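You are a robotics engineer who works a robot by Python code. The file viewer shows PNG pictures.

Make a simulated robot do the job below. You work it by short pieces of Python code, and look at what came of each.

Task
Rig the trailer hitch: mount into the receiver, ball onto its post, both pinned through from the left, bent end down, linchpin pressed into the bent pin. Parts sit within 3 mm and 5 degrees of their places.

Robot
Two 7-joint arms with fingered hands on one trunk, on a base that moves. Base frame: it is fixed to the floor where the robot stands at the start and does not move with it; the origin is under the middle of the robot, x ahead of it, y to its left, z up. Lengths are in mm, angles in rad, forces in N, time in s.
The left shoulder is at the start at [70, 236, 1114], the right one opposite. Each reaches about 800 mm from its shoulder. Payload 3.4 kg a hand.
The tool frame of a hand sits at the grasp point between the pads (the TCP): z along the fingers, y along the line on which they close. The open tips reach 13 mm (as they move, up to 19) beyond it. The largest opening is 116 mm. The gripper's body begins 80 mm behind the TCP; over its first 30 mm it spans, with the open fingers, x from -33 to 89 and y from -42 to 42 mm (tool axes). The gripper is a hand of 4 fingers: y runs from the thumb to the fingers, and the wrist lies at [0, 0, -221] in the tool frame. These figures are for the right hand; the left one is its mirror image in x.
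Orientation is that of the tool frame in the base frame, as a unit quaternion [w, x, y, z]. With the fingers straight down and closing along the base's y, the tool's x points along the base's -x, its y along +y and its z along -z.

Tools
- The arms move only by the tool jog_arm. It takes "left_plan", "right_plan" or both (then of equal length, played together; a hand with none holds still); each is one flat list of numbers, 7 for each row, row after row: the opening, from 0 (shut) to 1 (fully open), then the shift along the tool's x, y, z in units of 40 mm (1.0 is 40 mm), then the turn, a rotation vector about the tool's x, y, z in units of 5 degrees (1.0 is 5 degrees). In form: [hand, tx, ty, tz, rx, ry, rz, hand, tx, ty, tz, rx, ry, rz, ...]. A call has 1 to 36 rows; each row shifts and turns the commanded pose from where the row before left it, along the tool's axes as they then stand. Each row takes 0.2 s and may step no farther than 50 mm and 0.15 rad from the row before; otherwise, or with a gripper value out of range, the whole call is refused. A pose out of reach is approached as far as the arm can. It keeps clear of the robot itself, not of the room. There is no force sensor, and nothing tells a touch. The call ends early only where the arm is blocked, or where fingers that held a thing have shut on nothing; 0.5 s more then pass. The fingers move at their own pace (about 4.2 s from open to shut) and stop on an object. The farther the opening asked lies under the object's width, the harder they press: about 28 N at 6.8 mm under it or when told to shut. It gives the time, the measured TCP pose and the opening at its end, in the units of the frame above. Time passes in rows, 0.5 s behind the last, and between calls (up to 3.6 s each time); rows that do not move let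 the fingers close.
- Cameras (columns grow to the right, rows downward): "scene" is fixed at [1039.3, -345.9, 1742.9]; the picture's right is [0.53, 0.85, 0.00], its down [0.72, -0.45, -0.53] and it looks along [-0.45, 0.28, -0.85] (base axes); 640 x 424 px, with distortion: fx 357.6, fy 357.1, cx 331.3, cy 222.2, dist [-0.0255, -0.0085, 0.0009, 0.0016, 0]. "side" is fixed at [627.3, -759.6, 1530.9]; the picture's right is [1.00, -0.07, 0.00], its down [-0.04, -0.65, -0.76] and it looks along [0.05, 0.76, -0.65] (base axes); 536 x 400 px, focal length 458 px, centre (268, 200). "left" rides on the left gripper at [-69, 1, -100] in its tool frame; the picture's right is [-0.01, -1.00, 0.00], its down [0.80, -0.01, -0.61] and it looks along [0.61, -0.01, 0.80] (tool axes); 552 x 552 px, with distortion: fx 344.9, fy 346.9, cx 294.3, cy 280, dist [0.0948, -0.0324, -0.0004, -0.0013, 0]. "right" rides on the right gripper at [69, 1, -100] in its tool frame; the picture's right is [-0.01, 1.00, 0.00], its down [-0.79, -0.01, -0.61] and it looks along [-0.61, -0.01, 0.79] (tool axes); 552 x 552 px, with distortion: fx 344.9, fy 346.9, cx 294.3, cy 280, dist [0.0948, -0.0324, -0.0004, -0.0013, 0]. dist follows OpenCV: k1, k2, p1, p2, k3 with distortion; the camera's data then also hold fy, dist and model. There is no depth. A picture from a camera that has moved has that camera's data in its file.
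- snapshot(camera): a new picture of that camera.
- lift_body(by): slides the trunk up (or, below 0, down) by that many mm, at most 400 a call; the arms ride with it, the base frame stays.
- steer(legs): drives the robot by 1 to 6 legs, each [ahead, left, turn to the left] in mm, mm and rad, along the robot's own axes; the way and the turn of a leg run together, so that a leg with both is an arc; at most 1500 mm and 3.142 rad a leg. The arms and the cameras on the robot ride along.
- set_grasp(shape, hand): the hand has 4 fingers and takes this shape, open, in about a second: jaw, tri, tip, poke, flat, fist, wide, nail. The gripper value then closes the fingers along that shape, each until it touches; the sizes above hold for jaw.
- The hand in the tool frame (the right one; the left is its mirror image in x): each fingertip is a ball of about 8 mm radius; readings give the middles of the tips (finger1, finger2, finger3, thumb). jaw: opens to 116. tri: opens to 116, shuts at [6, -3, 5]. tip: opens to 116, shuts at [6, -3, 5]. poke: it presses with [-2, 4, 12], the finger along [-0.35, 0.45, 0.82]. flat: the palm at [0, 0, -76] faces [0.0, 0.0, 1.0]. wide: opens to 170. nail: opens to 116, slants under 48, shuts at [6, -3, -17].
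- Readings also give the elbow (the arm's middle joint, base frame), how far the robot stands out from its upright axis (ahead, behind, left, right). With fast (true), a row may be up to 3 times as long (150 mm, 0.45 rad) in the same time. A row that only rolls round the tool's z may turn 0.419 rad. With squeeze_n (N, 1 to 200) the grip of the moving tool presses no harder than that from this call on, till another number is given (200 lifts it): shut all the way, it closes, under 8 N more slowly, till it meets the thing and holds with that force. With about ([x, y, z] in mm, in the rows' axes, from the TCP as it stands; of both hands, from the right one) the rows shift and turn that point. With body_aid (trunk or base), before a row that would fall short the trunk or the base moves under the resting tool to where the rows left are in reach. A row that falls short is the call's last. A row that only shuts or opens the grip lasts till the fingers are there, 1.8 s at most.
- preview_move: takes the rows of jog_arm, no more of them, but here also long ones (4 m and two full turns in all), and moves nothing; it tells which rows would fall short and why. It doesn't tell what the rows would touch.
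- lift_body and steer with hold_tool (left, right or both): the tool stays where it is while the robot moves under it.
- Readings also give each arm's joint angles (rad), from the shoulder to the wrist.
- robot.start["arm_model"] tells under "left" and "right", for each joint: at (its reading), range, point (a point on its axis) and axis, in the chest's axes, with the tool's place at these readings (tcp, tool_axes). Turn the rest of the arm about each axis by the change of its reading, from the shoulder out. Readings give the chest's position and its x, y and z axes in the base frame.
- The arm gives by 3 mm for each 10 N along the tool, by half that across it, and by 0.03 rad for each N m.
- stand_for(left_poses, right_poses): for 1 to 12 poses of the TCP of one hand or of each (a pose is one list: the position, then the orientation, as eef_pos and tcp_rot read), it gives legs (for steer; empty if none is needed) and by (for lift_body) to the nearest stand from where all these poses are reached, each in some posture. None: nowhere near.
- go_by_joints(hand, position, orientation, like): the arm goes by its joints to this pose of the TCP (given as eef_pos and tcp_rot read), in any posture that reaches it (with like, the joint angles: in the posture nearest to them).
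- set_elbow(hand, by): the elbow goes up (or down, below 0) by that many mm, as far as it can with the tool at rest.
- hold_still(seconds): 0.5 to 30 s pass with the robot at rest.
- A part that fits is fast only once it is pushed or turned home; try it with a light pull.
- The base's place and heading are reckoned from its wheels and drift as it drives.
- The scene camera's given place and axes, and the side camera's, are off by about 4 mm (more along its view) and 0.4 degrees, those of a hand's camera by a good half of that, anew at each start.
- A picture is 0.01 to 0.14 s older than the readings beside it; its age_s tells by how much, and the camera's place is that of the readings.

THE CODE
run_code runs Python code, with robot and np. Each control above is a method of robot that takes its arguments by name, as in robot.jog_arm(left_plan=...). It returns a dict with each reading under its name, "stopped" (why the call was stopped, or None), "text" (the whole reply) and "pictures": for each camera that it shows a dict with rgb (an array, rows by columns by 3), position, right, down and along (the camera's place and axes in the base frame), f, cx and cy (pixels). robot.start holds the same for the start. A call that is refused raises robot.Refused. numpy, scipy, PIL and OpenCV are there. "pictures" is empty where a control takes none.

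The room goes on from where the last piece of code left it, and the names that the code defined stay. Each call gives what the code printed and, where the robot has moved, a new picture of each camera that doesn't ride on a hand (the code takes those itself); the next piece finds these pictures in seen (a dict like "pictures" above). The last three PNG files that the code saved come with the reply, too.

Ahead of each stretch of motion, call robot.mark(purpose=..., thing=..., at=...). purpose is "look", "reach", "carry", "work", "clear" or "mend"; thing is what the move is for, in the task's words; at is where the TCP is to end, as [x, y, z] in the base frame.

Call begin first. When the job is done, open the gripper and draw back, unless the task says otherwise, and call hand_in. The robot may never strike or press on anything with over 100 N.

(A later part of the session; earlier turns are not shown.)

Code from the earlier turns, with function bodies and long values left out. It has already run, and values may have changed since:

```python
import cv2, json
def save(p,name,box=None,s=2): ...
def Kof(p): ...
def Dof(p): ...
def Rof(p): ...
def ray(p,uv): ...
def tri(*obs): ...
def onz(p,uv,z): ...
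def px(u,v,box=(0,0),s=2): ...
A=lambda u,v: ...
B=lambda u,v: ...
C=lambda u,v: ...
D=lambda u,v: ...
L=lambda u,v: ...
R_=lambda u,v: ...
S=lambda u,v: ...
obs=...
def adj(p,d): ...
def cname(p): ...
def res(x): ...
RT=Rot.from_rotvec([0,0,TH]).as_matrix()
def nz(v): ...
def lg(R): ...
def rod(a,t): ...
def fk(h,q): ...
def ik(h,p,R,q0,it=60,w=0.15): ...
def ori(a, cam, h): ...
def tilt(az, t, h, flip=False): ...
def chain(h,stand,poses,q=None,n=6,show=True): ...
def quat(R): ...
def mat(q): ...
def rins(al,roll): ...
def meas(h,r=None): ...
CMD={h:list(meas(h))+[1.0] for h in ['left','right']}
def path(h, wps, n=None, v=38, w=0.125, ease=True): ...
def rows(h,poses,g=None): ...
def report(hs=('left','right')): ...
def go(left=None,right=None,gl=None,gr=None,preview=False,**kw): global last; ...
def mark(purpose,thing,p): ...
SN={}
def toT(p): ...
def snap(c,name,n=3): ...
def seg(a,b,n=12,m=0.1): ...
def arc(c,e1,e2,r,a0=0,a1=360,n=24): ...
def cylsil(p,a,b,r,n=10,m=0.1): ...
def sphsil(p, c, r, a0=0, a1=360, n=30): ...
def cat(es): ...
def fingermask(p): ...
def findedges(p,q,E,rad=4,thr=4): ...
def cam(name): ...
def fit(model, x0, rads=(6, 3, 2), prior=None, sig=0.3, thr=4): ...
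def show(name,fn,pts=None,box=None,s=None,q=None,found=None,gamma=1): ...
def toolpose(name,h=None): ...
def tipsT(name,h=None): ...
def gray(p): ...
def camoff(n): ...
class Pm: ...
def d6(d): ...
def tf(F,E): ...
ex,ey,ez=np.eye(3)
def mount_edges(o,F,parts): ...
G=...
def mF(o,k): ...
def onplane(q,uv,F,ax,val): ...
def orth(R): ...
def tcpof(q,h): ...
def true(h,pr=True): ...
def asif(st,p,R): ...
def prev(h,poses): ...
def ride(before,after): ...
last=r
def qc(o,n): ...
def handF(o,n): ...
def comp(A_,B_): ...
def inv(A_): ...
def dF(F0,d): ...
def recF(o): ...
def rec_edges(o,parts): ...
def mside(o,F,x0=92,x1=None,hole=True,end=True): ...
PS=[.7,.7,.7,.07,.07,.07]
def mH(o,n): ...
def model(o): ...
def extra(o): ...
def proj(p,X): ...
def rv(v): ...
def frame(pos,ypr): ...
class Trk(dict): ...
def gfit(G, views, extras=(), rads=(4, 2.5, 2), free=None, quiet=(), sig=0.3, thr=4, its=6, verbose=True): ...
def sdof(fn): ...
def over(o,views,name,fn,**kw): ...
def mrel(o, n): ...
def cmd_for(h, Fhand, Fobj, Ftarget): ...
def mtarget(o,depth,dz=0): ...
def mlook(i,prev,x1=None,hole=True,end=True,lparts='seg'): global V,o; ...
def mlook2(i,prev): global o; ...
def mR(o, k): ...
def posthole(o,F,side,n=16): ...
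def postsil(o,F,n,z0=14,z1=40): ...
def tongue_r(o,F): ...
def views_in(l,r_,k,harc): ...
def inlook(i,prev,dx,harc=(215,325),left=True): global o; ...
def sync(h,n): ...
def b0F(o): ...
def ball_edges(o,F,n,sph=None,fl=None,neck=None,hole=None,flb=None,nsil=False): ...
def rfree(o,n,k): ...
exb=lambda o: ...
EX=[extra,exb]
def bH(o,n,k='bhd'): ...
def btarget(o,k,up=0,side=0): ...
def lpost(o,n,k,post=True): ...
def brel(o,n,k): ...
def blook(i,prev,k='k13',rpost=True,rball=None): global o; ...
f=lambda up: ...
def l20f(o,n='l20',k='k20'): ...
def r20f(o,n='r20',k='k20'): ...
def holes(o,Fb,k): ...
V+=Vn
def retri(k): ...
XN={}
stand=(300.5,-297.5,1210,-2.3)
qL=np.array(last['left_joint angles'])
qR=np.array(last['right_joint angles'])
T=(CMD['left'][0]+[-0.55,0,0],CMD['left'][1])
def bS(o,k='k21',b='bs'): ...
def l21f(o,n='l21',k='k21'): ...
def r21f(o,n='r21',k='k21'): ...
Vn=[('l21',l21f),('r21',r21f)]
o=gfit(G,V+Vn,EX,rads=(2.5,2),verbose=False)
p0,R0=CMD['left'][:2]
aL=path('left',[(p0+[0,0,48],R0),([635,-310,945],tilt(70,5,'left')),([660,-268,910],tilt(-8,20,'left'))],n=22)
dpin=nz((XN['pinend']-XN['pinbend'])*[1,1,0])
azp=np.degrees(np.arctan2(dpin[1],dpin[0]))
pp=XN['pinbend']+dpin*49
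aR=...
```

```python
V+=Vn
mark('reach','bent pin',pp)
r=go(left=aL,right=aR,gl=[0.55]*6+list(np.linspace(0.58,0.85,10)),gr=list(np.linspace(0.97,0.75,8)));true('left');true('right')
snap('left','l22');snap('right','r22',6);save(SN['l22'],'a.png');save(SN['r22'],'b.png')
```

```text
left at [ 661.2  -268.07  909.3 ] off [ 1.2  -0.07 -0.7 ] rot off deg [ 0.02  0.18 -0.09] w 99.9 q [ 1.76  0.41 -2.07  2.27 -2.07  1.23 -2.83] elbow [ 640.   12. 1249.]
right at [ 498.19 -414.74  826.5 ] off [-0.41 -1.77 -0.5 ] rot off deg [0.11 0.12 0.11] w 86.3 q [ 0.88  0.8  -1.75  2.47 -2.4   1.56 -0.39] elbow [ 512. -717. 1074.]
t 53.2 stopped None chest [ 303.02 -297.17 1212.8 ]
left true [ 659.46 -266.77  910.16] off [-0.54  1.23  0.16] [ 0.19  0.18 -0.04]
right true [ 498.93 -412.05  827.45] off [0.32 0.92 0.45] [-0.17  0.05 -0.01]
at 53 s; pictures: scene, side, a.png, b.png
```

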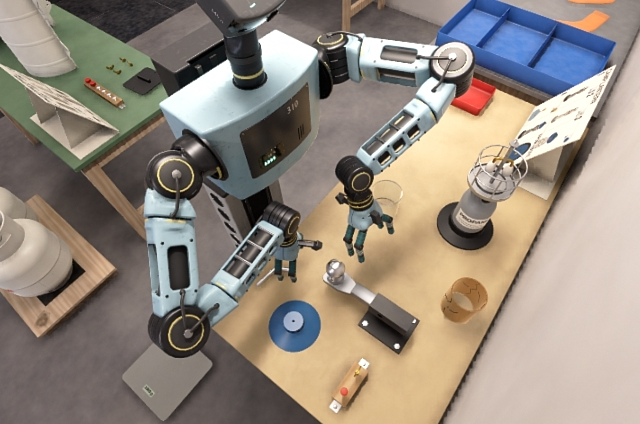

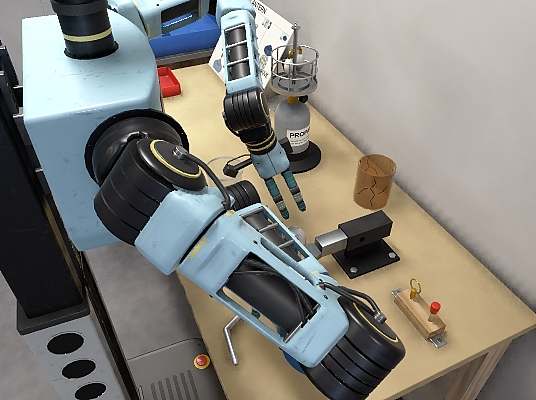

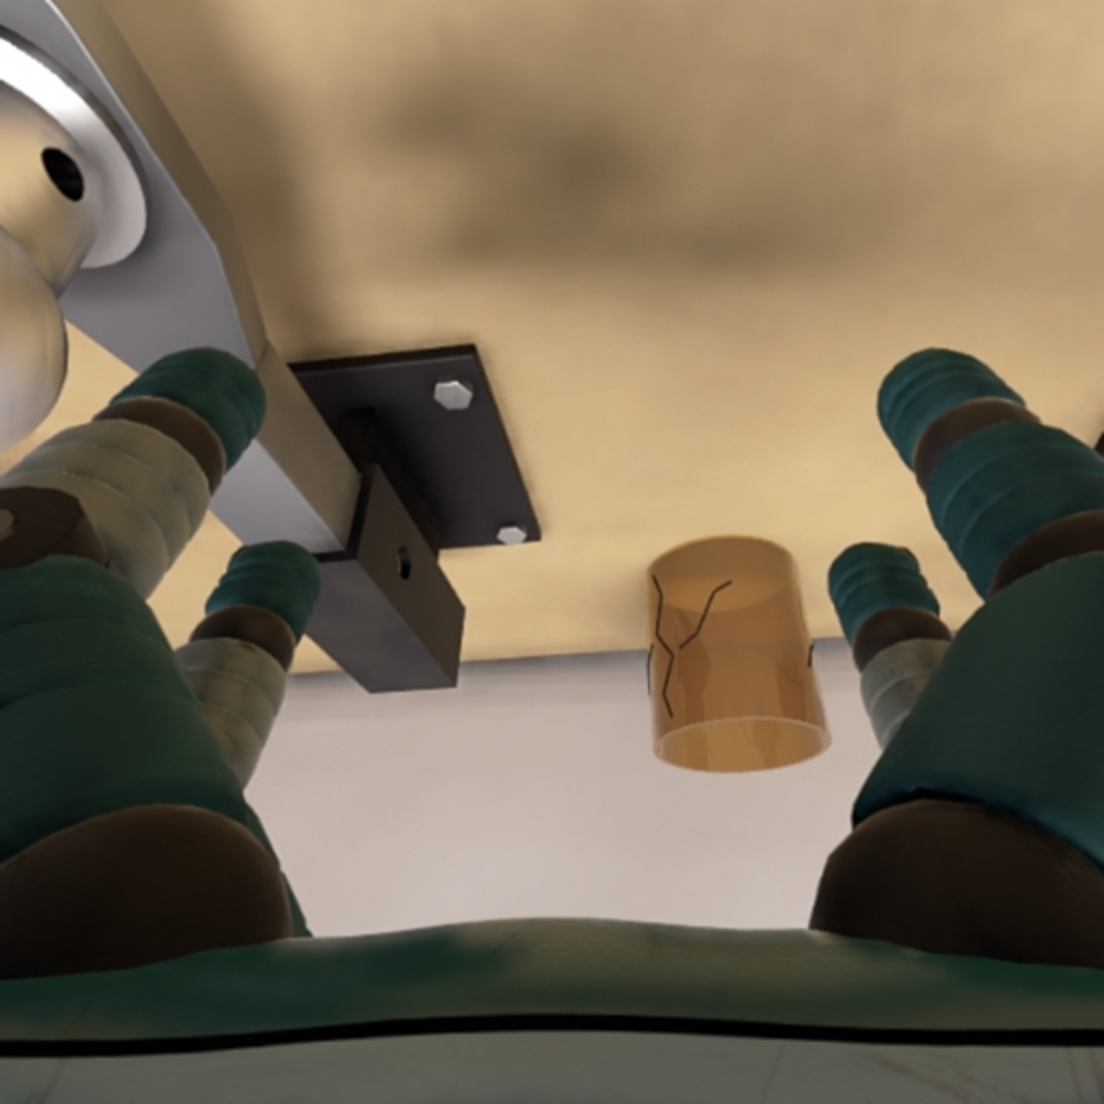

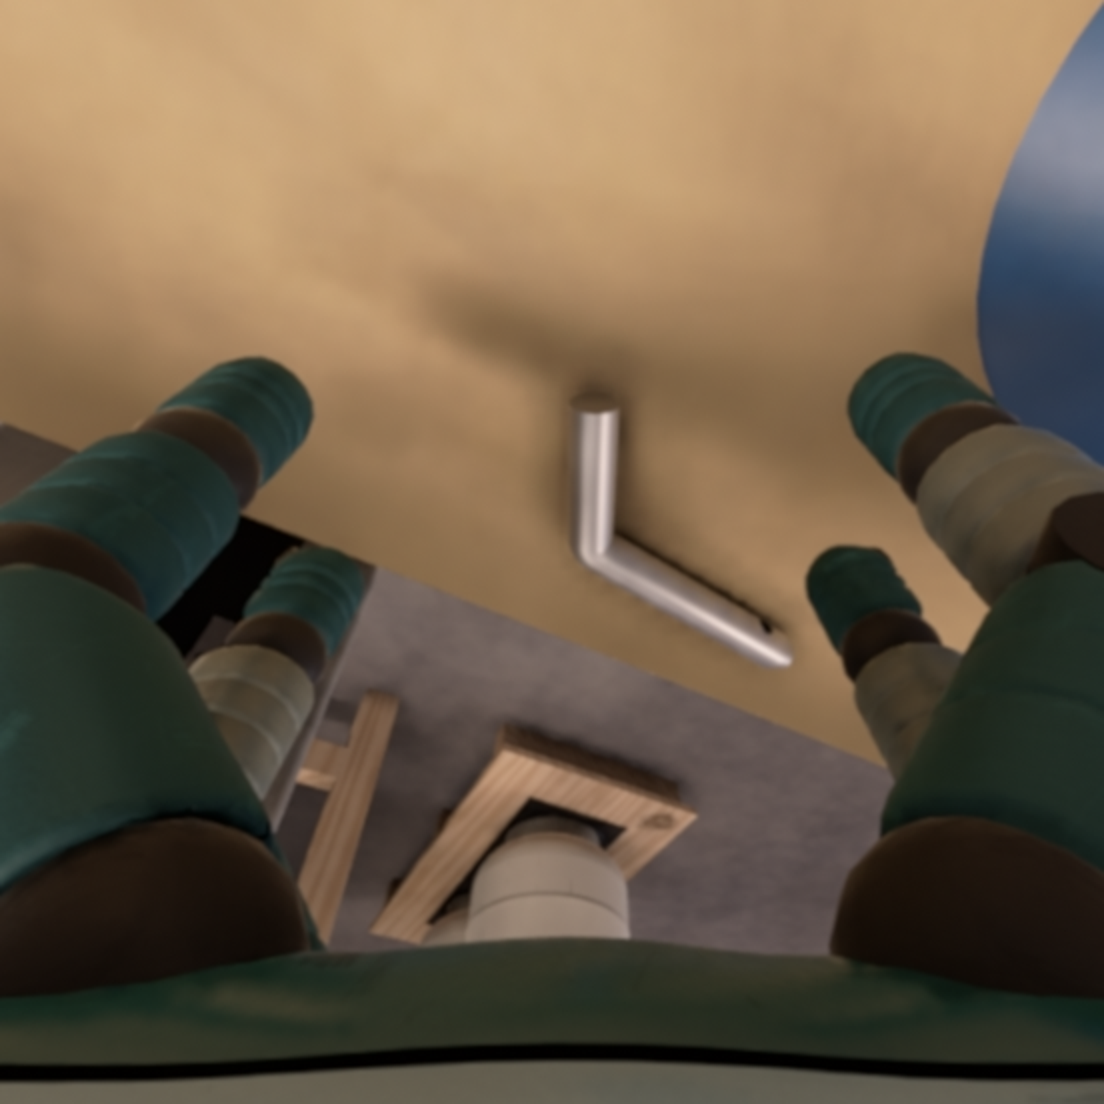

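```python
for n in ['l22','r22']: G.add(n,np.zeros(6),PS)
o={k:(v.copy() if len(v)>1 else float(v[0])) for k,v in G.v.items()}
q=qc(o,'r22')
pts=[onz(q,px(*uv),o['zt']+6) for uv in [(595,404),(594,551),(786,652),(767,626)]];print(pts)
for k,v,s_ in [('qr',6,1),('qs',np.linalg.norm(pts[2]-pts[1]),4),('qb',np.linalg.norm(pts[0]-pts[1]),4),('qa',53,5),('qh',67,4),('qhr',2.2,.7)]: G.add(k,v,s_)
G.add('q0',[pts[1][0],pts[1][1],np.degrees(np.arctan2(*(pts[2]-pts[1])[1::-1]))],[5,5,5])
def q0F(o): return frame([o['q0'][0],o['q0'][1],o['zt']+o['qr']],[o['q0'][2],0,0])
def pin_edges(o,F,n,st=(5,60),bt=(5,42),end=None,tip=None,hole=0,sides=(0,1),bsides=(0,1)):
    q=qc(o,n);b=np.radians(o['qa']);d=np.array([-np.cos(b),np.sin(b),0]);W_=lambda p:F[0]+F[1]@p;E=[];r=o['qr']
    if st: e=cylsil(q,W_(ex*st[0]),W_(ex*st[1]),r,14,0);E+=[e[i] for i in sides]
    if bt: e=cylsil(q,W_(d*bt[0]),W_(d*bt[1]),r,10,0);E+=[e[i] for i in bsides]
    if end: E+=[tf(F,arc(d*o['qb'],np.cross(d,ez),ez,r,end[0],end[1],10))]
    if tip: E+=[tf(F,arc(ex*o['qs'],ey,ez,r-1.2,tip[0],tip[1],6))]
    if hole:
        t=np.linspace(0,2*np.pi,10,endpoint=False);f=lambda t:np.c_[o['qh']+o['qhr']*np.cos(t),hole*np.sqrt(r*r-(o['qhr']*np.sin(t))**2),o['qhr']*np.sin(t)]
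        E+=[tf(F,(f(t),(f(t+.01)-f(t))*45))]
    return cat(E)
def l22f(o,n='l22',k='k21',ball=True):
    F=mR(o,k);w=o['w']/2
    E=[rec_edges(o,'tl tb kl pl1'),tf(recF(o),cat([seg([o['px0'],-10,o['zt']-o['rec'][2]],[o['px0'],54,o['zt']-o['rec'][2]],8),seg([55,-o['ro']/2,o['ro']/2],[110,-o['ro']/2,o['ro']/2],6),seg([65,o['ro']/2,-o['ro']/2],[110,o['ro']/2,-o['ro']/2],6)])),tf(F,cat([seg([15,w,0],[55,w,0],8),seg([28,w,2*w],[58,w,2*w],6)]))]
    if ball: E+=[ball_edges(o,bS(o,k),n,hole=(-1,0,340),fl=(-70,10))]
    return cat(E)
Vn=[('r22',lambda o:pin_edges(o,q0F(o),'r22',end=(0,180),tip=(20,130),hole=1)),('l22',l22f)]
o=gfit(G,Vn,rads=(6,4,3),free=['q0','qr','qs','qb','qa','qh','qhr','l22'])
Vn+=[('right0',lambda o:pin_edges(o,q0F(o),'right0',sides=(0,),bsides=(1,)),.6)]
o=gfit(G,V+Vn[:2],EX,rads=(2.5,2))
print(o['l22'],o['r22'])
over(o,Vn,'r22','a.png',s=7);over(o,Vn,'l22','b.png',s=3,gamma=.6);show('right0','c.png',pin_edges(o,q0F(o),'right0',end=(0,180),tip=(20,160),hole=-1)[0],q=qc(o,'right0'))
```

```text
[array([ 494.3 , -418.15,  765.35]), array([ 454.7 , -440.06,  765.35]), array([ 449.4 , -514.28,  765.35]), array([ 455.49, -501.97,  765.35])]
r22 64/74 0.35; l22 110/110 0.16
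qr 5.69±[0.04]; qs 75.79±[0.26]; qb 43.62±[0.21]; qa 52.27±[0.34]; qh 64.72±[0.29]; qhr 0.29±[0.15]; q0 [ 456.24 -439.23  -96.02]±[0.1  0.2  0.14]
left0 75/94 0.24; l1 56/70 0.32; l2 95/100 0.17; l3 52/52 0.13; scene0 44/44 0.21; side0 43/44 0.06; l7 78/82 0.15; r7 182/182 0.12; l6 79/84 0.15; r6 58/58 0.20; side0 54/54 0.05; scene0 44/44 0.14; right0 63/64 0.18; l8 87/88 0.14; r8 182/182 0.14; l9 88/88 0.12; r9 166/166 0.13; l10 80/80 0.12; r10 154/154 0.12; l11 79/80 0.10; r11 160/162 0.11; l12 79/80 0.10; r12 160/162 0.11; l13 80/80 0.15; r13 147/152 0.09; left0 42/42 0.18; l1 45/46 0.12; l2 59/60 0.10; l14 40/42 0.07; r14 180/180 0.09; l15 58/58 0.08; l17 148/154 0.21; r17 188/190 0.13; l18 103/108 0.17; r18 179/180 0.11; l20 90/95 0.09; r20 164/164 0.12; l21 92/98 0.16; r21 164/164 0.13; r22 62/74 0.22; l22 110/110 0.08
zt 759.52±[0.44]; w 31.32±[0.04]; L 155.32±[0.2]; t 12.47±[0.04]; W 52.76±[0.1]; a 60.52±[0.09]; Lt 89.55±[0.13]; hp 50.14±[0.14]; rt 9.1±[0.03]; m0 [626.19 168.41  96.44]±[0.53 0.46 0.1 ]; m1 [608.25 226.71  96.78]±[0.56 0.46 0.1 ]; cl [ 3.06  1.81  1.86 -0.01  0.04  0.17]±[0.17 0.34 0.39 0.03 0.05 0.05]; cs [ 1.74 -0.18 11.91 -0.47  0.1  -0.31]±[3.05 2.54 2.26 0.13 0.16 0.15]; cd [ 0.7   0.88  4.41 -0.16  0.08 -0.19]±[2.92 2.9  1.92 0.14 0.14 0.14]; bh [527.69 184.37 774.38]±[1.   0.89 1.38]; cr [ 0.39  1.15  1.98  0.15  0.34 -0.1 ]±[0.23 0.37 0.42 0.04 0.06 0.04]; rec [ 746.7  -374.34  833.13    0.46]±[0.2  0.23 0.42 0.06]; ro 41.94±[0.05]; RL 109.75±[0.14]; hx 34.89±[0.09]; hr 6.36±[0.05]; pt 1.51±[0.48]; px0 -5.42±[0.06]; px1 126.51±[0.31]; pw 55.06±[0.12]; mx 94.73±[0.15]; mr 6.59±[0.03]; mh [-1.02 -0.51  0.02  0.56  1.08  1.18]±[0.23 0.15 0.42 0.07 0.04 0.1 ]; odo [-1.51  2.21 -0.14]±[0.69 0.69 0.09]; pr 11.24±[0.02]; ph 28.59±[0.07]; phr 4.03±[0.03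]; k11 [-3.8   0.68 -0.07  0.18 -0.12 -0.31]±[0.13 0.13 0.16 0.08 0.11 0.34]; k12 [ 0.32  0.39 -0.23  0.34  0.05 -0.22]±[0.15 0.13 0.14 0.09 0.1  0.33]; k13 [ 0.07 -0.05 -0.2   0.49 -0.46  0.31]±[0.14 0.09 0.09 0.05 0.06 0.11]; bR 25.2±[0.08]; bz 53.69±[0.21]; fR 23.94±[0.05]; ft 3.77±[0.11]; nR 18.05±[0.07]; nz 6.33±[0.16]; bhz 15.1±[0.13]; bhr 4.26±[0.02]; b0 [512.2  192.76 -27.84]±[0.52 0.47 0.18]; bhd [ 0.26  0.09 -0.17 -0.13  0.12 -0.15]±[0.35 0.14 0.48 0.19 0.28 0.08]; k19 [ 0.03 -0.04 -0.2   0.5  -0.46  0.32]±[1.  0.5 0.4 0.5 0.3 0.5]; k20 [ 0.26  0.34 -0.14  0.91 -0.43 -1.37]±[0.2  0.31 0.22 0.1  0.12 0.22]; bhd2 [ 0.1   0.11 -0.06 -0.04  0.04  0.13]±[0.3  0.15 0.41 0.24 0.25 0.1 ]; k21 [-0.24  0.12 -0.21  0.69 -0.47 -0.26]±[0.18 0.11 0.11 0.07 0.07 0.13]; bs [1.   0.04 1.03 0.48]±[0.09 0.09 0.16 0.18]; qr 5.69±[0.04]; qs 75.77±[0.45]; qb 43.44±[0.29]; qa 51.89±[0.34]; qh 64.7±[0.42]; qhr 0.46±[0.15]; q0 [ 456.39 -439.14  -96.1 ]±[0.89 0.81 0.17]
[ 0.43 -1.12 -0.19  0.05 -0.   -0.02] [ 0.    0.06 -0.02 -0.01  0.    0.  ]
a.png r22 box (260, 180, 416, 352) s 7
b.png l22 box (0, 9, 288, 366) s 3
c.png right0 box (169, 233, 304, 298) s 8
at 53 s; pictures: a.png, b.png, c.png
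```

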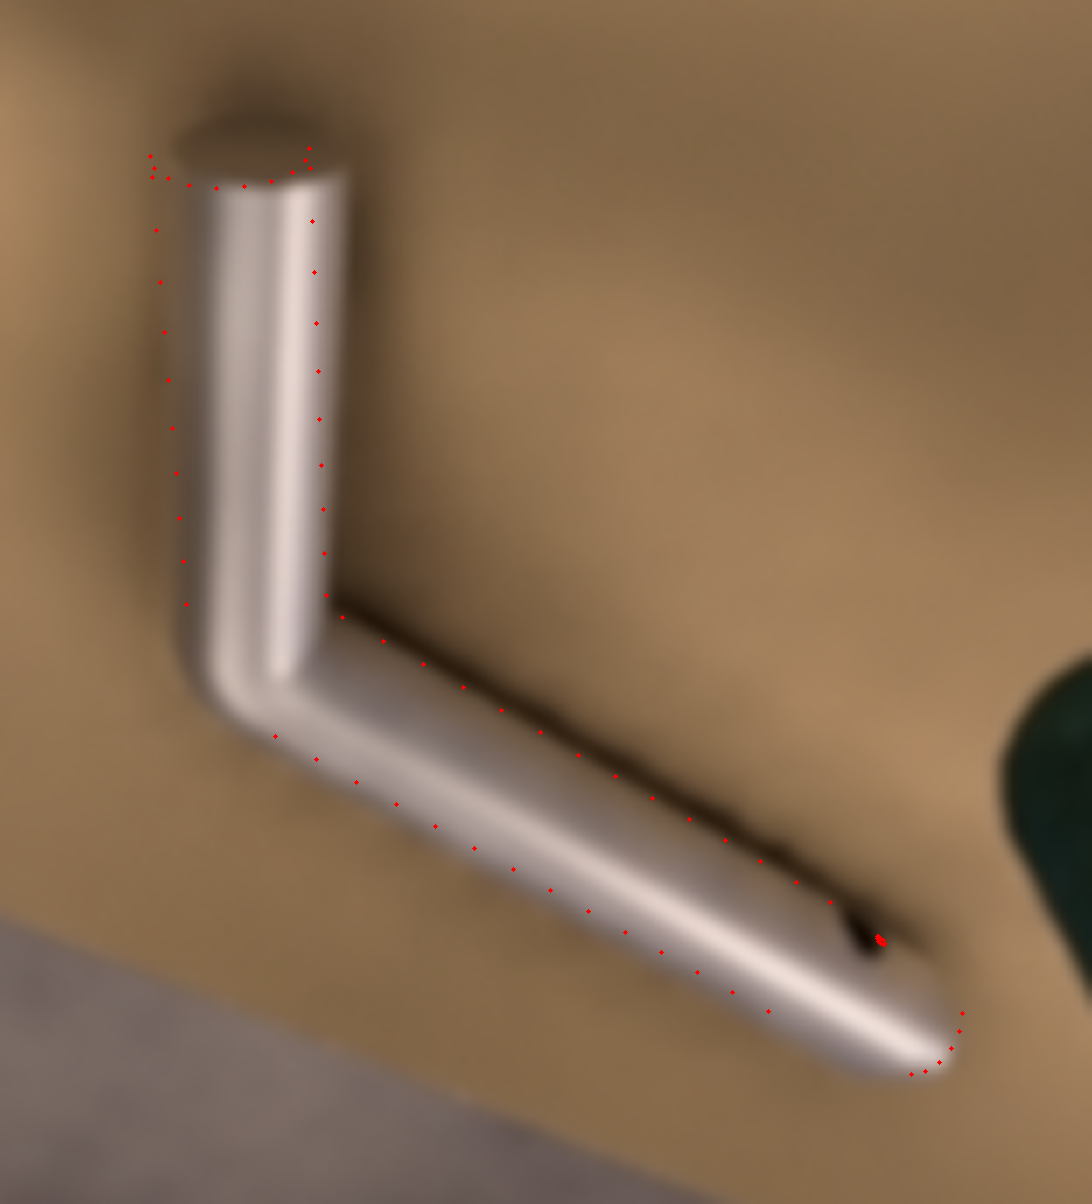

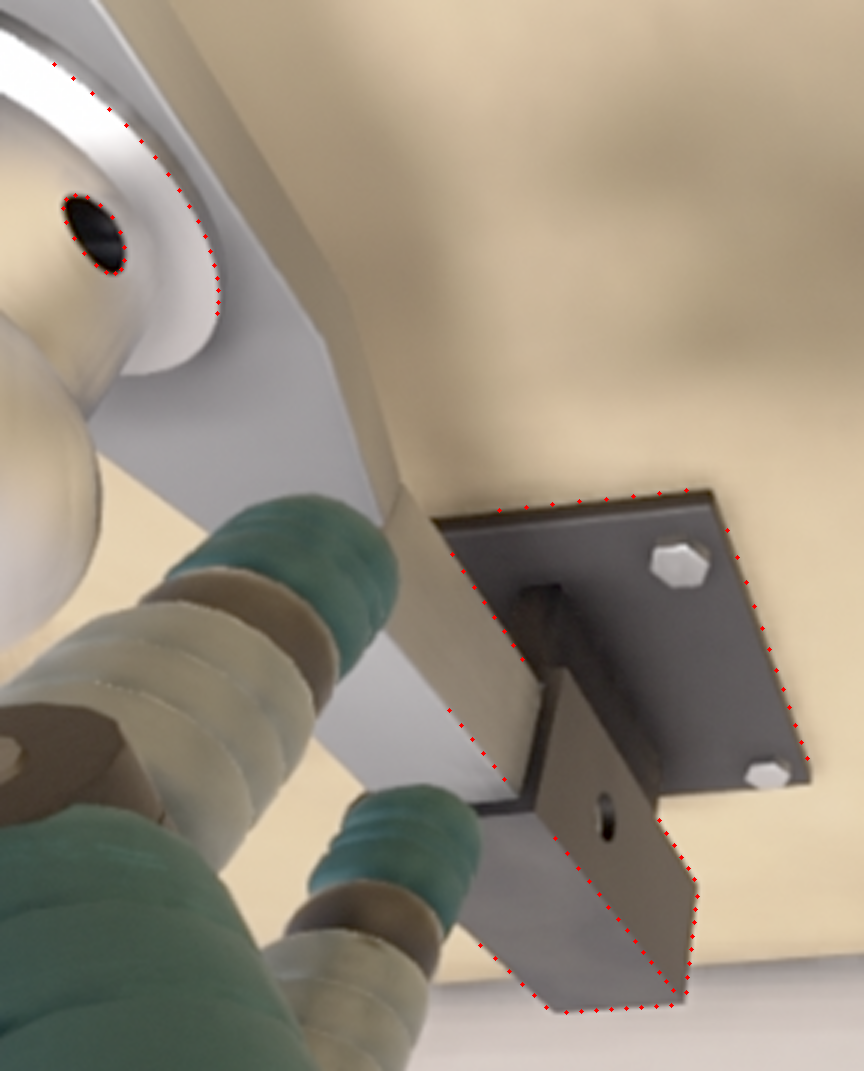

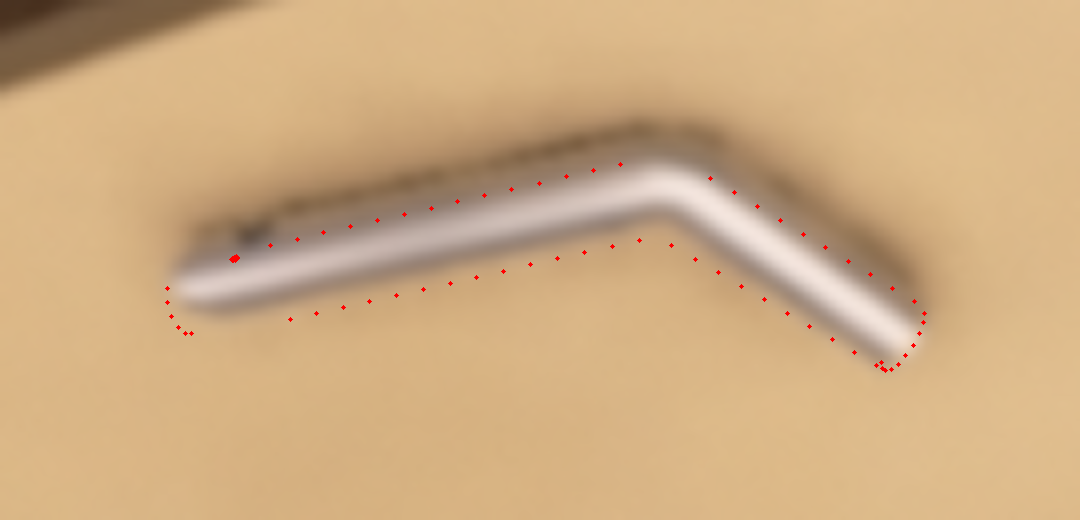

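```python
V+=[('l22',l22f)]
def linedist(q,a,b,uv):
    t=np.linspace(0,1,9)[:,None];P_=proj(q,a+(b-a)*t);out=[]
    for p in uv:
        i=int(np.argmin(np.linalg.norm((P_[1:]+P_[:-1])/2-p,axis=1)));d=nz(P_[i+1]-P_[i]);e=np.array(p)-P_[i];out.append(d[0]*e[1]-d[1]*e[0])
    return np.array(out)
def silres(q,a,b,r,uvA,uvB):
    s=cylsil(q,a,b,r,2,0);f=lambda i,uv:linedist(q,s[i][0][0],s[i][0][1],uv)
    r1=np.r_[f(0,uvA),f(1,uvB)];r2=np.r_[f(1,uvA),f(0,uvB)];return r1 if np.abs(r1).sum()<np.abs(r2).sum() else r2
def pinpts(o,F):
    b=np.radians(o['qa']);d=np.array([-np.cos(b),np.sin(b),0]);W_=lambda p:F[0]+F[1]@p
    return dict(bend=W_(ex*0),tip=W_(ex*o['qs']),end=W_(d*o['qb']),hin=W_(ex*o['qh']+ey*o['qr']*.97),hout=W_(ex*o['qh']-ey*o['qr']*.97))
def ex22(o):
    c=lambda *a:[np.array(px(u,v,(260,180),7)) for u,v in a];q=qc(o,'r22');p=pinpts(o,q0F(o))
    return np.r_[silres(q,p['bend'],p['end'],o['qr'],c((173,160),(175,630)),c((347,180),(328,590))),silres(q,p['bend'],p['tip'],o['qr'],c((345,612),(830,896)),c((275,738),(800,1045))),proj(q,p['end'])[0]-c((260,148))[0],(proj(q,p['hin'])[0]-c((862,930))[0])*.7,(proj(q,p['tip'])[0]-c((922,1025))[0])*.4]/0.5
def ex0(o):
    c=lambda *a:[np.array(px(u,v,(169,233),8)) for u,v in a];q=qc(o,'right0');p=pinpts(o,q0F(o))
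    return np.r_[silres(q,p['bend'],p['tip'],o['qr'],c((320,210),(620,142)),c((300,302),(620,228))),proj(q,p['hout'])[0]-c((252,234))[0]]/0.6
G.v['qhr'][:]=2.2
def edgeseg(o,v0,v1):
    R=recF(o)[1];return seg(R@[o['e0'],v0,0]+[0,0,o['zt']],R@[o['e0'],v1,0]+[0,0,o['zt']],10,0)
Rr=recF(o)[1];Ve=[]
for n,a,b in [('r22',(400,575),(860,755)),('l14',(380,682),(720,547)),('left0',(300,511),(1080,227)),('l1',(700,770),(800,665)),('right0',(300,503),(1080,208)),('r6',(400,20),(690,570))]:
    pa_,pb_=[Rr.T@onz(qc(o,n),px(*uv),o['zt']) for uv in (a,b)];print(n,pa_,pb_)
    Ve.append((n,lambda o,v0=pa_[1],v1=pb_[1]:edgeseg(o,v0,v1),.5))
G.add('e0',403,10)
gfit(G,Ve,rads=(8,6,4),free=['e0'])
o=gfit(G,V+Ve,EX+[ex22,ex0],rads=(4,3,2.5),quiet=[k for k in G.v if k not in 'zt cl cr rec odo e0 qr qs qb qa qh q0'.split()])
print(ex22(o),ex0(o),{n:o[n].round(2) for n in ['r22','right0','l14','r6','left0']})
show('r22','a.png',pin_edges(o,q0F(o),'r22',end=(0,340),tip=(0,300),hole=1)[0],q=qc(o,'r22'),s=5)
```

```text
r22 [ 411.23 -398.04  759.52] [ 411.52 -580.52  759.52]
l14 [410.99 341.35 759.52] [411.09 181.69 759.52]
left0 [410.12 347.56 759.52] [ 410.36 -204.82  759.52]
l1 [411.39 541.23 759.52] [416.11 382.13 759.52]
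right0 [ 405.61 -550.74  759.52] [ 407.29 -137.63  759.52]
r6 [ 406.13 -368.46  759.52] [400.42   6.51 759.52]
r22 10/10 0.60; l14 10/10 0.45; left0 10/10 0.15; l1 10/10 0.57; right0 10/10 3.52; r6 8/10 2.45
e0 410.44±[0.1]
left0 75/94 0.24; l1 56/70 0.33; l2 100/100 0.19; l3 52/52 0.13; scene0 44/44 0.21; side0 43/44 0.05; l7 78/82 0.15; r7 182/182 0.13; l6 79/84 0.14; r6 58/58 0.20; side0 54/54 0.04; scene0 44/44 0.14; right0 62/64 0.21; l8 86/88 0.15; r8 182/182 0.14; l9 88/88 0.11; r9 166/166 0.13; l10 80/80 0.12; r10 153/154 0.11; l11 79/80 0.10; r11 159/162 0.10; l12 79/80 0.10; r12 160/162 0.11; l13 80/80 0.14; r13 147/152 0.10; left0 42/42 0.15; l1 44/46 0.13; l2 59/60 0.10; l14 40/42 0.07; r14 180/180 0.09; l15 58/58 0.07; l17 149/154 0.21; r17 188/190 0.13; l18 103/108 0.20; r18 179/180 0.11; l20 90/95 0.09; r20 164/164 0.12; l21 92/98 0.15; r21 164/164 0.14; l22 110/110 0.08; r22 10/10 0.20; l14 10/10 0.13; left0 10/10 0.25; l1 10/10 0.10; right0 10/10 0.27; r6 10/10 0.06
zt 759.7±[0.43]; cl [ 3.29  2.2   1.91 -0.01 -0.06  0.29]±[0.16 0.32 0.38 0.03 0.04 0.04]; cr [ 0.62  1.55  1.97  0.16  0.21 -0.05]±[0.21 0.35 0.41 0.04 0.05 0.03]; rec [ 747.06 -374.38  833.37    0.32]±[0.19 0.22 0.42 0.04]; odo [-0.24  1.22  0.05]±[0.53 0.53 0.05]; qr 6.24±[0.09]; qs 76.44±[1.03]; qb 42.99±[0.46]; qa 55.29±[0.47]; qh 63.02±[0.59]; q0 [ 454.86 -437.4   -96.63]±[0.47 0.66 0.31]; e0 409.36±[0.44]
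[ 0.07  0.09  0.09 -0.17  1.03 -0.29 -0.85  1.51  0.1  -0.04 -0.57 -0.71 -0.38  0.41] [-0.6  -0.34 -0.63  0.2  -1.55 -0.7 ] {'r22': array([-1.13,  1.14, -0.29, -0.05, -0.05, -0.04]), 'right0': array([ 0.14, -0.13,  0.58,  0.12,  0.09,  0.04]), 'l14': array([-0.43,  1.37, -1.07, -0.06, -0.01, -0.02]), 'r6': array([-0.41, -0.12, -0.05,  0.04, -0.02, -0.06]), 'left0': array([ 0.05,  0.67, -0.74, -0.03, -0.02, -0.03])}
a.png r22 box (264, 175, 416, 353) s 5
at 53 s; pictures: a.png
```

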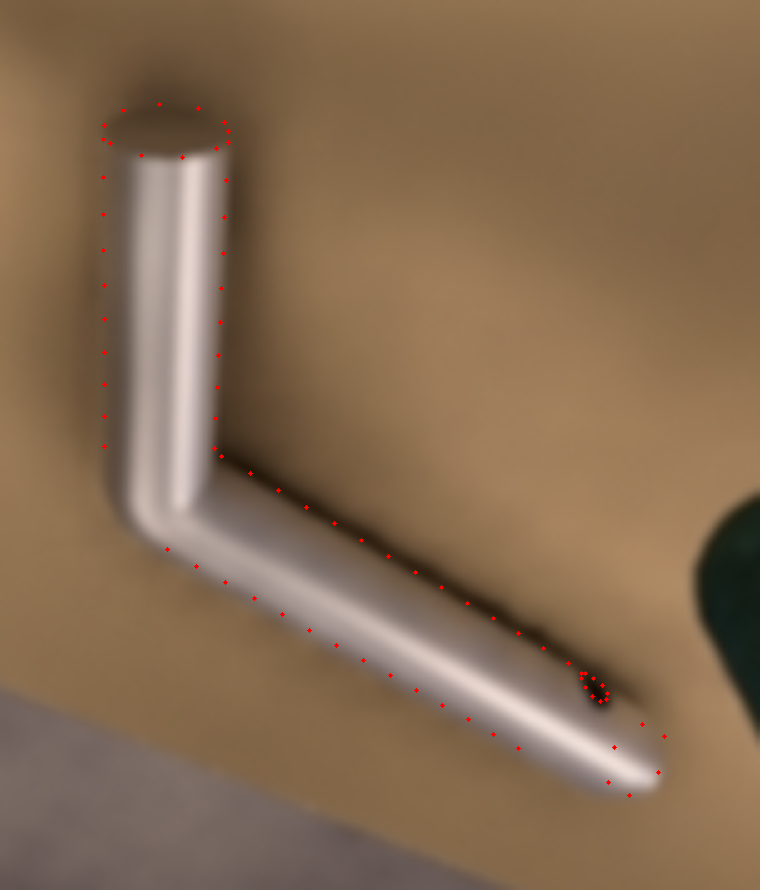

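```python
sync('left','l22');sync('right','r22')
p_=pinpts(o,q0F(o));dpin=nz(p_['end']-p_['bend']);azp=np.degrees(np.arctan2(dpin[1],dpin[0]));pp=p_['bend']+dpin*48;pp[2]=774.5;Rp=tilt(180+azp,0,'right');print(azp,pp)
mark('reach','bent pin',pp)
r=go(right=path('right',[(pp,Rp)],n=8),gr=0.26);true('right');print(last['right_fingertips'])
snap('right','r23',6);G.add('r23',np.zeros(6),PS);o['r23']=np.zeros(6)
show('r23','a.png',pin_edges(o,q0F(o),'r23',end=(0,340),tip=(0,300),hole=1)[0],q=qc(o,'r23'),box=(140,140,470,470),s=3)
```

```text
28.08403480374287 [ 497.21 -414.81  774.5 ]
right at [ 497.  -415.9  773.6] off [-0.21 -1.09 -0.9 ] rot off deg [ 0.24 -0.1   0.15] w 30.0 q [ 0.81  0.79 -1.82  2.33 -2.52  1.43 -0.42] elbow [ 501. -715. 1061.]
t 55.1 stopped None chest [ 302.74 -297.07 1213.  ]
right true [ 497.06 -414.61  773.82] off [-0.15  0.2  -0.68] [ 0.13 -0.    0.12]
[[18.5, 23.8, 5.5], [-18.8, 23.0, 5.3], [-19.4, -22.2, 5.3], [19.1, -23.5, 5.1]]
a.png r23 box (140, 140, 470, 470) s 3
at 55 s; pictures: scene, side, a.png
```

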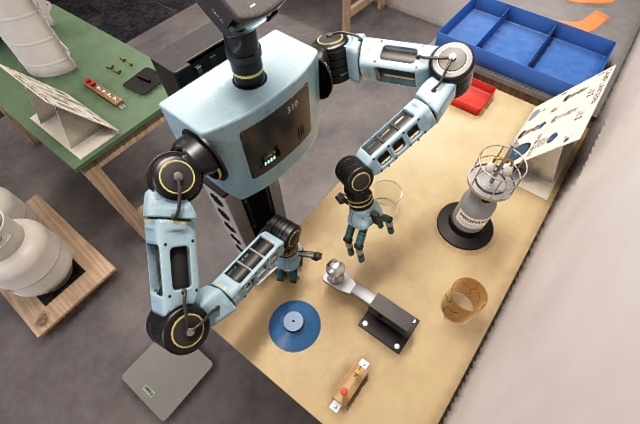

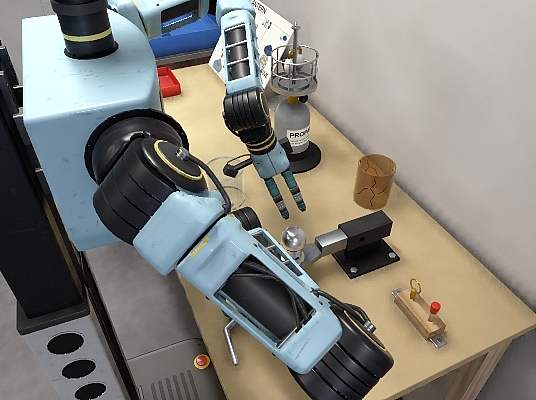

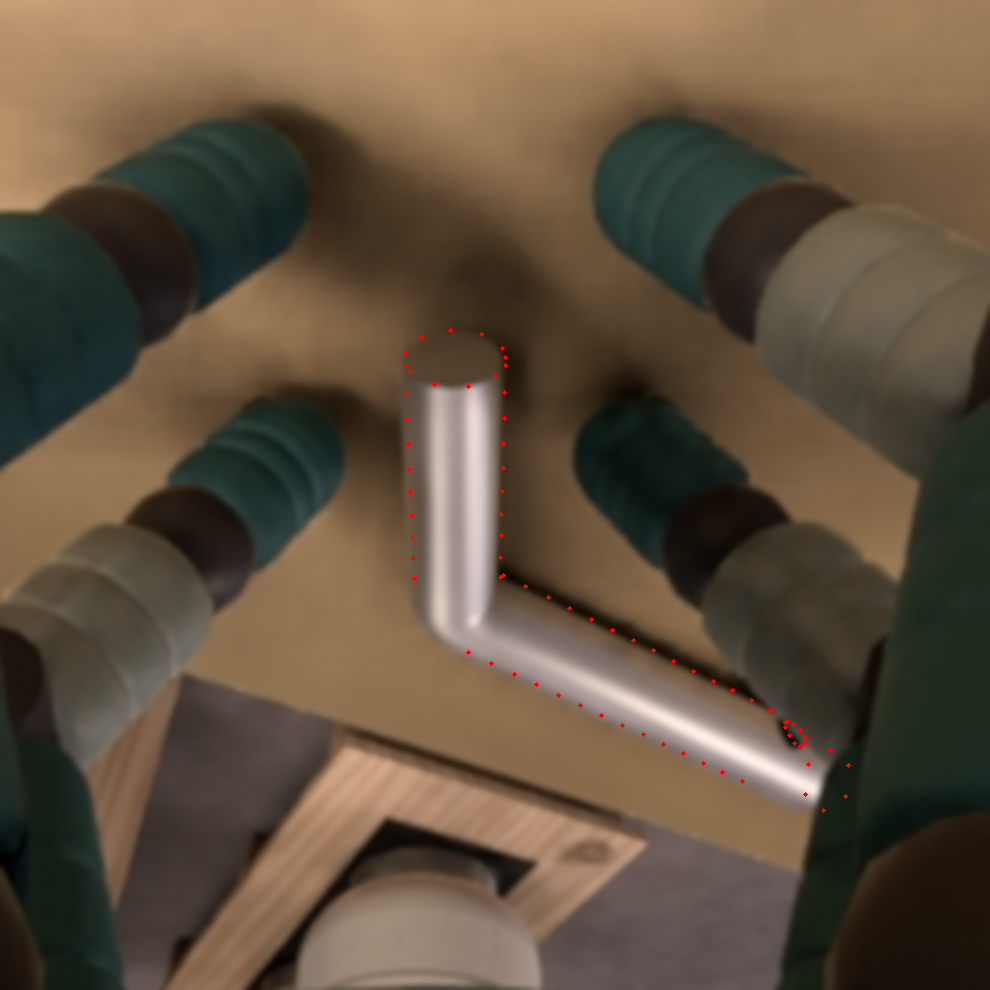

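```python
T=(CMD['right'][0]+[0,0,-1.6],CMD['right'][1])
r=go(right=[T,T,T],gr=[0.2,0,0]);true('right');print(last['right_fingertips'])
snap('right','r24',6);G.add('r24',np.zeros(6),PS);o['r24']=np.zeros(6)
show('r24','a.png',pin_edges(o,q0F(o),'r24',end=(0,340),tip=(0,300),hole=1)[0],q=qc(o,'r24'),box=(140,140,470,470),s=3)
```

```text
right at [ 496.41 -418.02  771.3 ] off [-0.8  -3.22 -1.6 ] rot off deg [ 0.24 -0.1   0.15] w 17.9 q [ 0.8   0.79 -1.82  2.33 -2.52  1.43 -0.42] elbow [ 499. -713. 1057.]
t 56.3 stopped None chest [ 302.87 -297.01 1212.8 ]
right true [ 497.96 -415.    771.77] off [ 0.74 -0.19 -1.13] [ 0.03 -0.02  0.1 ]
[[19.0, 1.7, -3.1], [-19.5, 10.7, 1.0], [-18.9, -9.9, 1.2], [19.5, -7.9, 0.4]]
a.png r24 box (140, 140, 470, 470) s 3
at 57 s; pictures: scene, side, a.png
```

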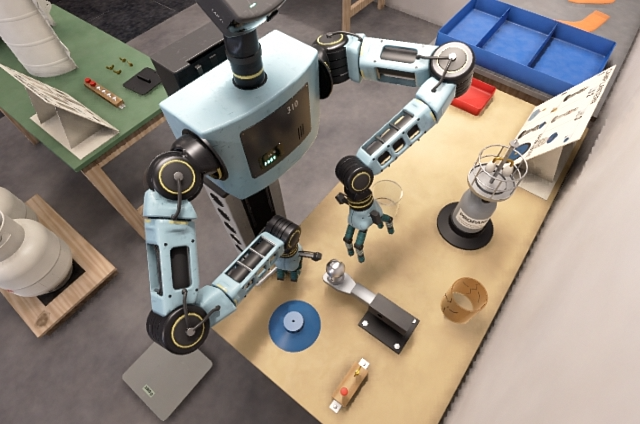

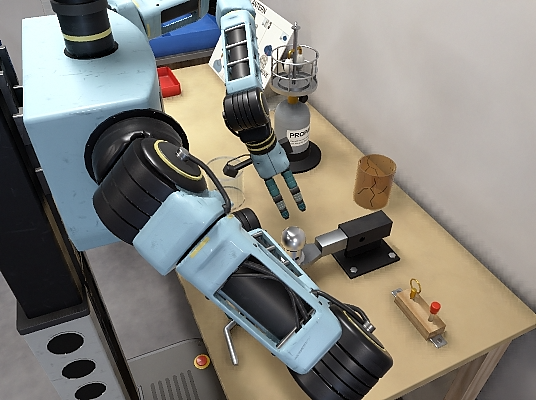

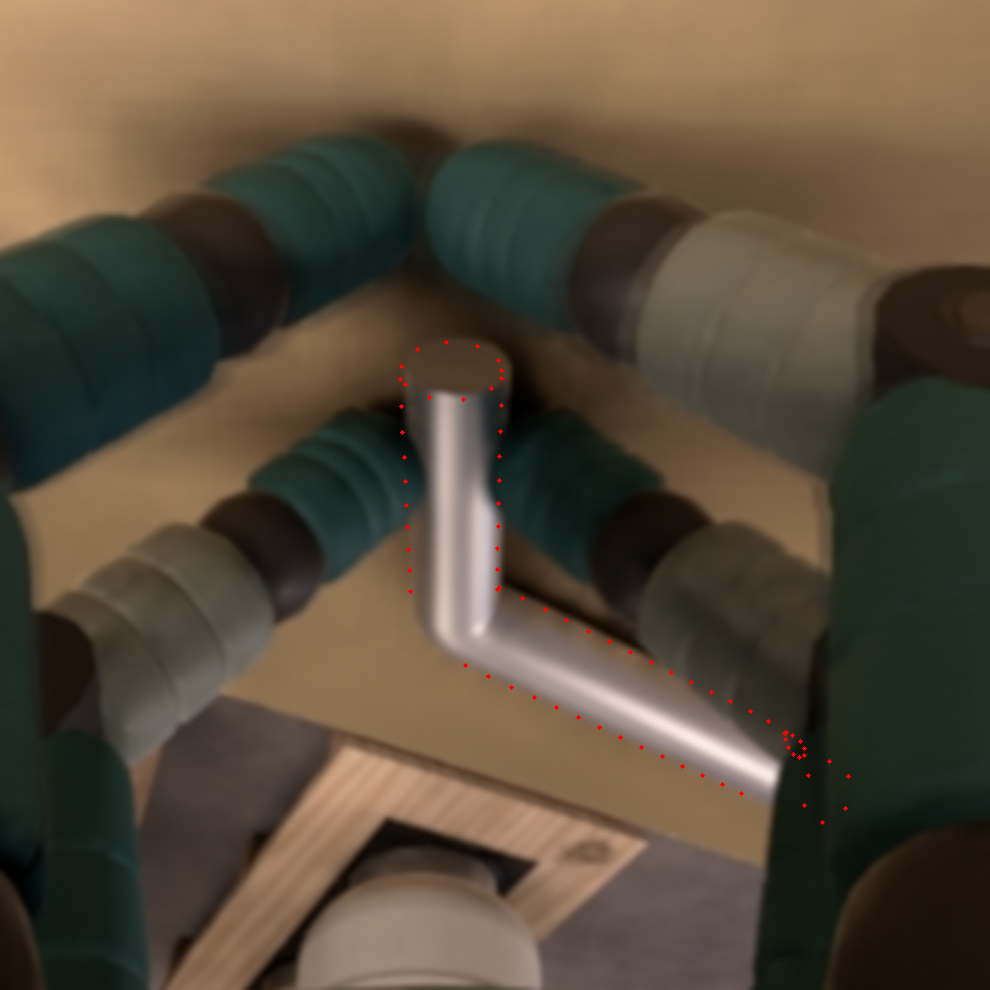

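```python
snap('right','r24',6)
r=robot.preview_move(right_plan=[0,0,0,0,0,0,0]);print(r['text'])
p,R=true('right');print((np.array(r['right fingertips at the last pose, as now bent (base frame)'])@RT-p)@R)
show('r24','a.png',pin_edges(o,q0F(o),'r24',end=(0,340),tip=(0,300),hole=1)[0],q=qc(o,'r24'),box=(140,140,470,470),s=3)
print(last['text'])
```

```text
every row is in reach
right fingertips at the last pose, as now bent (base frame): [[633.0, -205.0, 770.0], [611.0, -236.0, 769.0], [592.0, -220.0, 769.0], [615.0, -189.0, 769.0]]
right true [ 497.79 -414.81  771.87] off [ 0.57 -0.01 -1.03] [ 0.04 -0.01  0.1 ]
[[ 17.89  11.41   1.87]
 [-19.94  15.16   2.85]
 [-20.33  -9.68   2.87]
 [ 18.15 -12.67   2.89]]
a.png r24 box (140, 140, 470, 470) s 3
time: 56.3
left_eef_pos: [713.2, -15.8, 909.3]
left_tcp_rot: [-0.019, 0.979, 0.109, 0.172]
left_gripper_width: 99.9
left_shape: jaw
left_fingertips: [[-19.1, 58.0, 4.6], [18.9, 57.4, 5.1], [18.6, -57.8, 4.9], [-19.2, -58.1, 4.9]]
left_joint angles: [1.765, 0.407, -2.066, 2.269, -2.07, 1.225, -2.826]
left_elbow: [593.9, 238.2, 1248.7]
right_eef_pos: [612.5, -214.5, 771.3]
right_tcp_rot: [-0.002, 0.91, 0.415, 0.001]
right_gripper_width: 17.9
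right_shape: jaw
right_fingertips: [[19.0, 1.7, -3.1], [-19.5, 10.7, 1.0], [-18.9, -9.9, 1.2], [19.5, -7.9, 0.4]]
right_joint angles: [0.803, 0.787, -1.824, 2.325, -2.525, 1.426, -0.417]
right_elbow: [719.9, -489.1, 1056.6]
right joints allow a turn about the tool's z of: [3.84, -3.142]
trunk travel left (down, up): [-719.0, 221.0]
robot x, y, heading: [386.7, -169.3, 0.32]
stands out: [394.0, 263.0, 390.0, 477.0]
chest position: [388.6, -170.1, 1212.8]
chest axes: [[0.9485, 0.3169, -0.0019], [-0.3169, 0.9485, 0.0002], [0.0019, 0.0004, 1.0]]
at 57 s; pictures: scene, side, a.png
```

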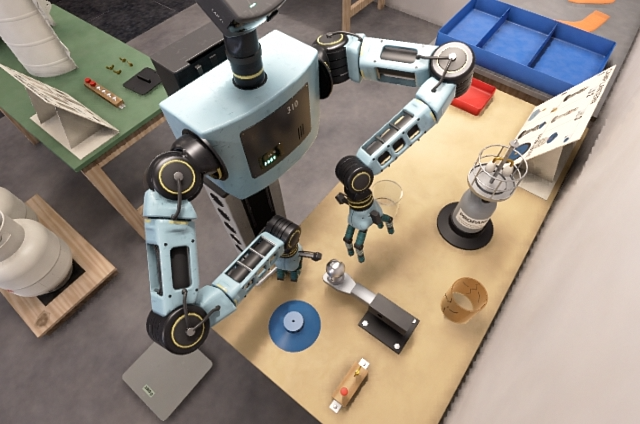

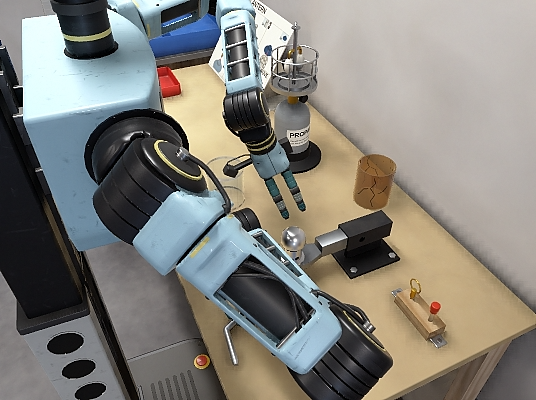

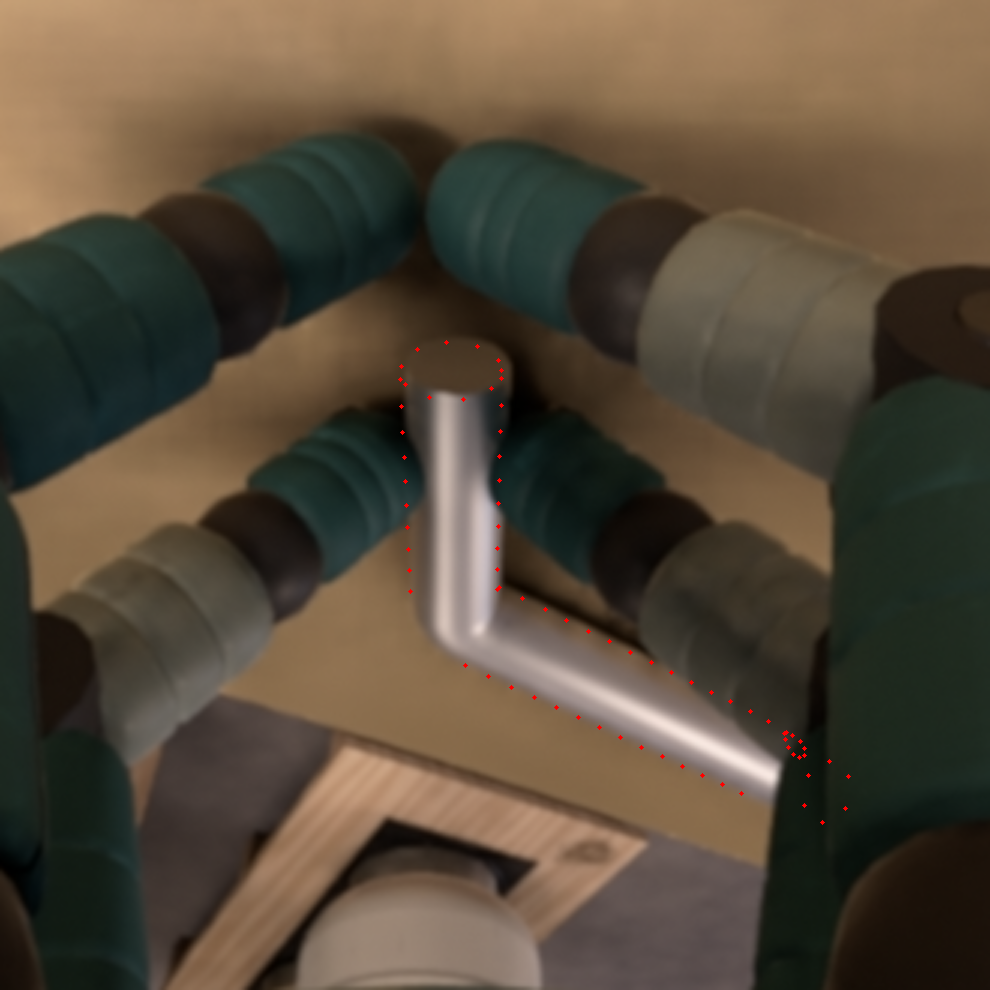

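```python
mark('carry','bent pin',[821,-243,840])
p0,R0=CMD['right'][:2]
r=go(right=[(p0+[0,0,4],R0),(p0+[0,0,11],R0)]);true('right');print(last['right_fingertips'])
snap('right','r25',6);G.add('r25',np.zeros(6),PS);o['r25']=np.zeros(6)
QH=comp(inv(handF(o,'r24')),q0F(o))
show('r25','a.png',pin_edges(o,comp(handF(o,'r25'),QH),'r25',end=(0,340),tip=(0,300),hole=1)[0],q=qc(o,'r25'),box=(140,140,470,470),s=3)
```

```text
right at [ 498.38 -416.21  781.5 ] off [ 1.17 -1.4  -2.4 ] rot off deg [ 0.24 -0.1   0.15] w 10.5 q [ 0.81  0.8  -1.81  2.36 -2.51  1.45 -0.41] elbow [ 501. -714. 1059.]
t 57.8 stopped stopped in row 2 (right hand): the held thing left the tool; the commanded pose is now the measured one chest [ 302.99 -297.27 1212.7 ]
time: 57.8
left_eef_pos: [713.3, -15.9, 909.4]
left_tcp_rot: [-0.019, 0.979, 0.109, 0.172]
left_gripper_width: 99.9
left_shape: jaw
left_fingertips: [[-19.1, 58.0, 4.6], [18.9, 57.4, 5.1], [18.6, -57.8, 4.9], [-19.2, -58.1, 4.9]]
left_joint angles: [1.766, 0.407, -2.066, 2.271, -2.07, 1.225, -2.826]
left_elbow: [593.9, 238.2, 1248.7]
right_eef_pos: [613.7, -212.1, 781.5]
right_tcp_rot: [-0.002, 0.91, 0.415, 0.001]
right_gripper_width: 10.5
right_shape: jaw
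right_fingertips: [[19.2, 6.0, 0.9], [-19.0, 8.8, 3.4], [-18.9, -6.8, 1.9], [19.4, -11.0, 3.1]]
right_joint angles: [0.815, 0.798, -1.813, 2.356, -2.512, 1.445, -0.414]
right_elbow: [722.2, -489.6, 1059.2]
right joints allow a turn about the tool's z of: [3.84, -3.142]
trunk travel left (down, up): [-719.0, 221.0]
robot x, y, heading: [386.7, -169.3, 0.32]
stands out: [394.0, 263.0, 389.0, 480.0]
chest position: [388.8, -170.3, 1212.7]
chest axes: [[0.9484, 0.3169, -0.002], [-0.3169, 0.9485, 0.0004], [0.0021, 0.0003, 1.0]]
stopped in row 2 (right hand): the held thing left the tool; the commanded pose is now the measured one
right true [ 499.38 -416.97  780.78] off [ 2.16 -2.16 -3.12] [ 0.18 -0.21  0.11]
[[19.2, 6.0, 0.9], [-19.0, 8.8, 3.4], [-18.9, -6.8, 1.9], [19.4, -11.0, 3.1]]
a.png r25 box (140, 140, 470, 470) s 3
at 58 s; pictures: scene, side, a.png
```

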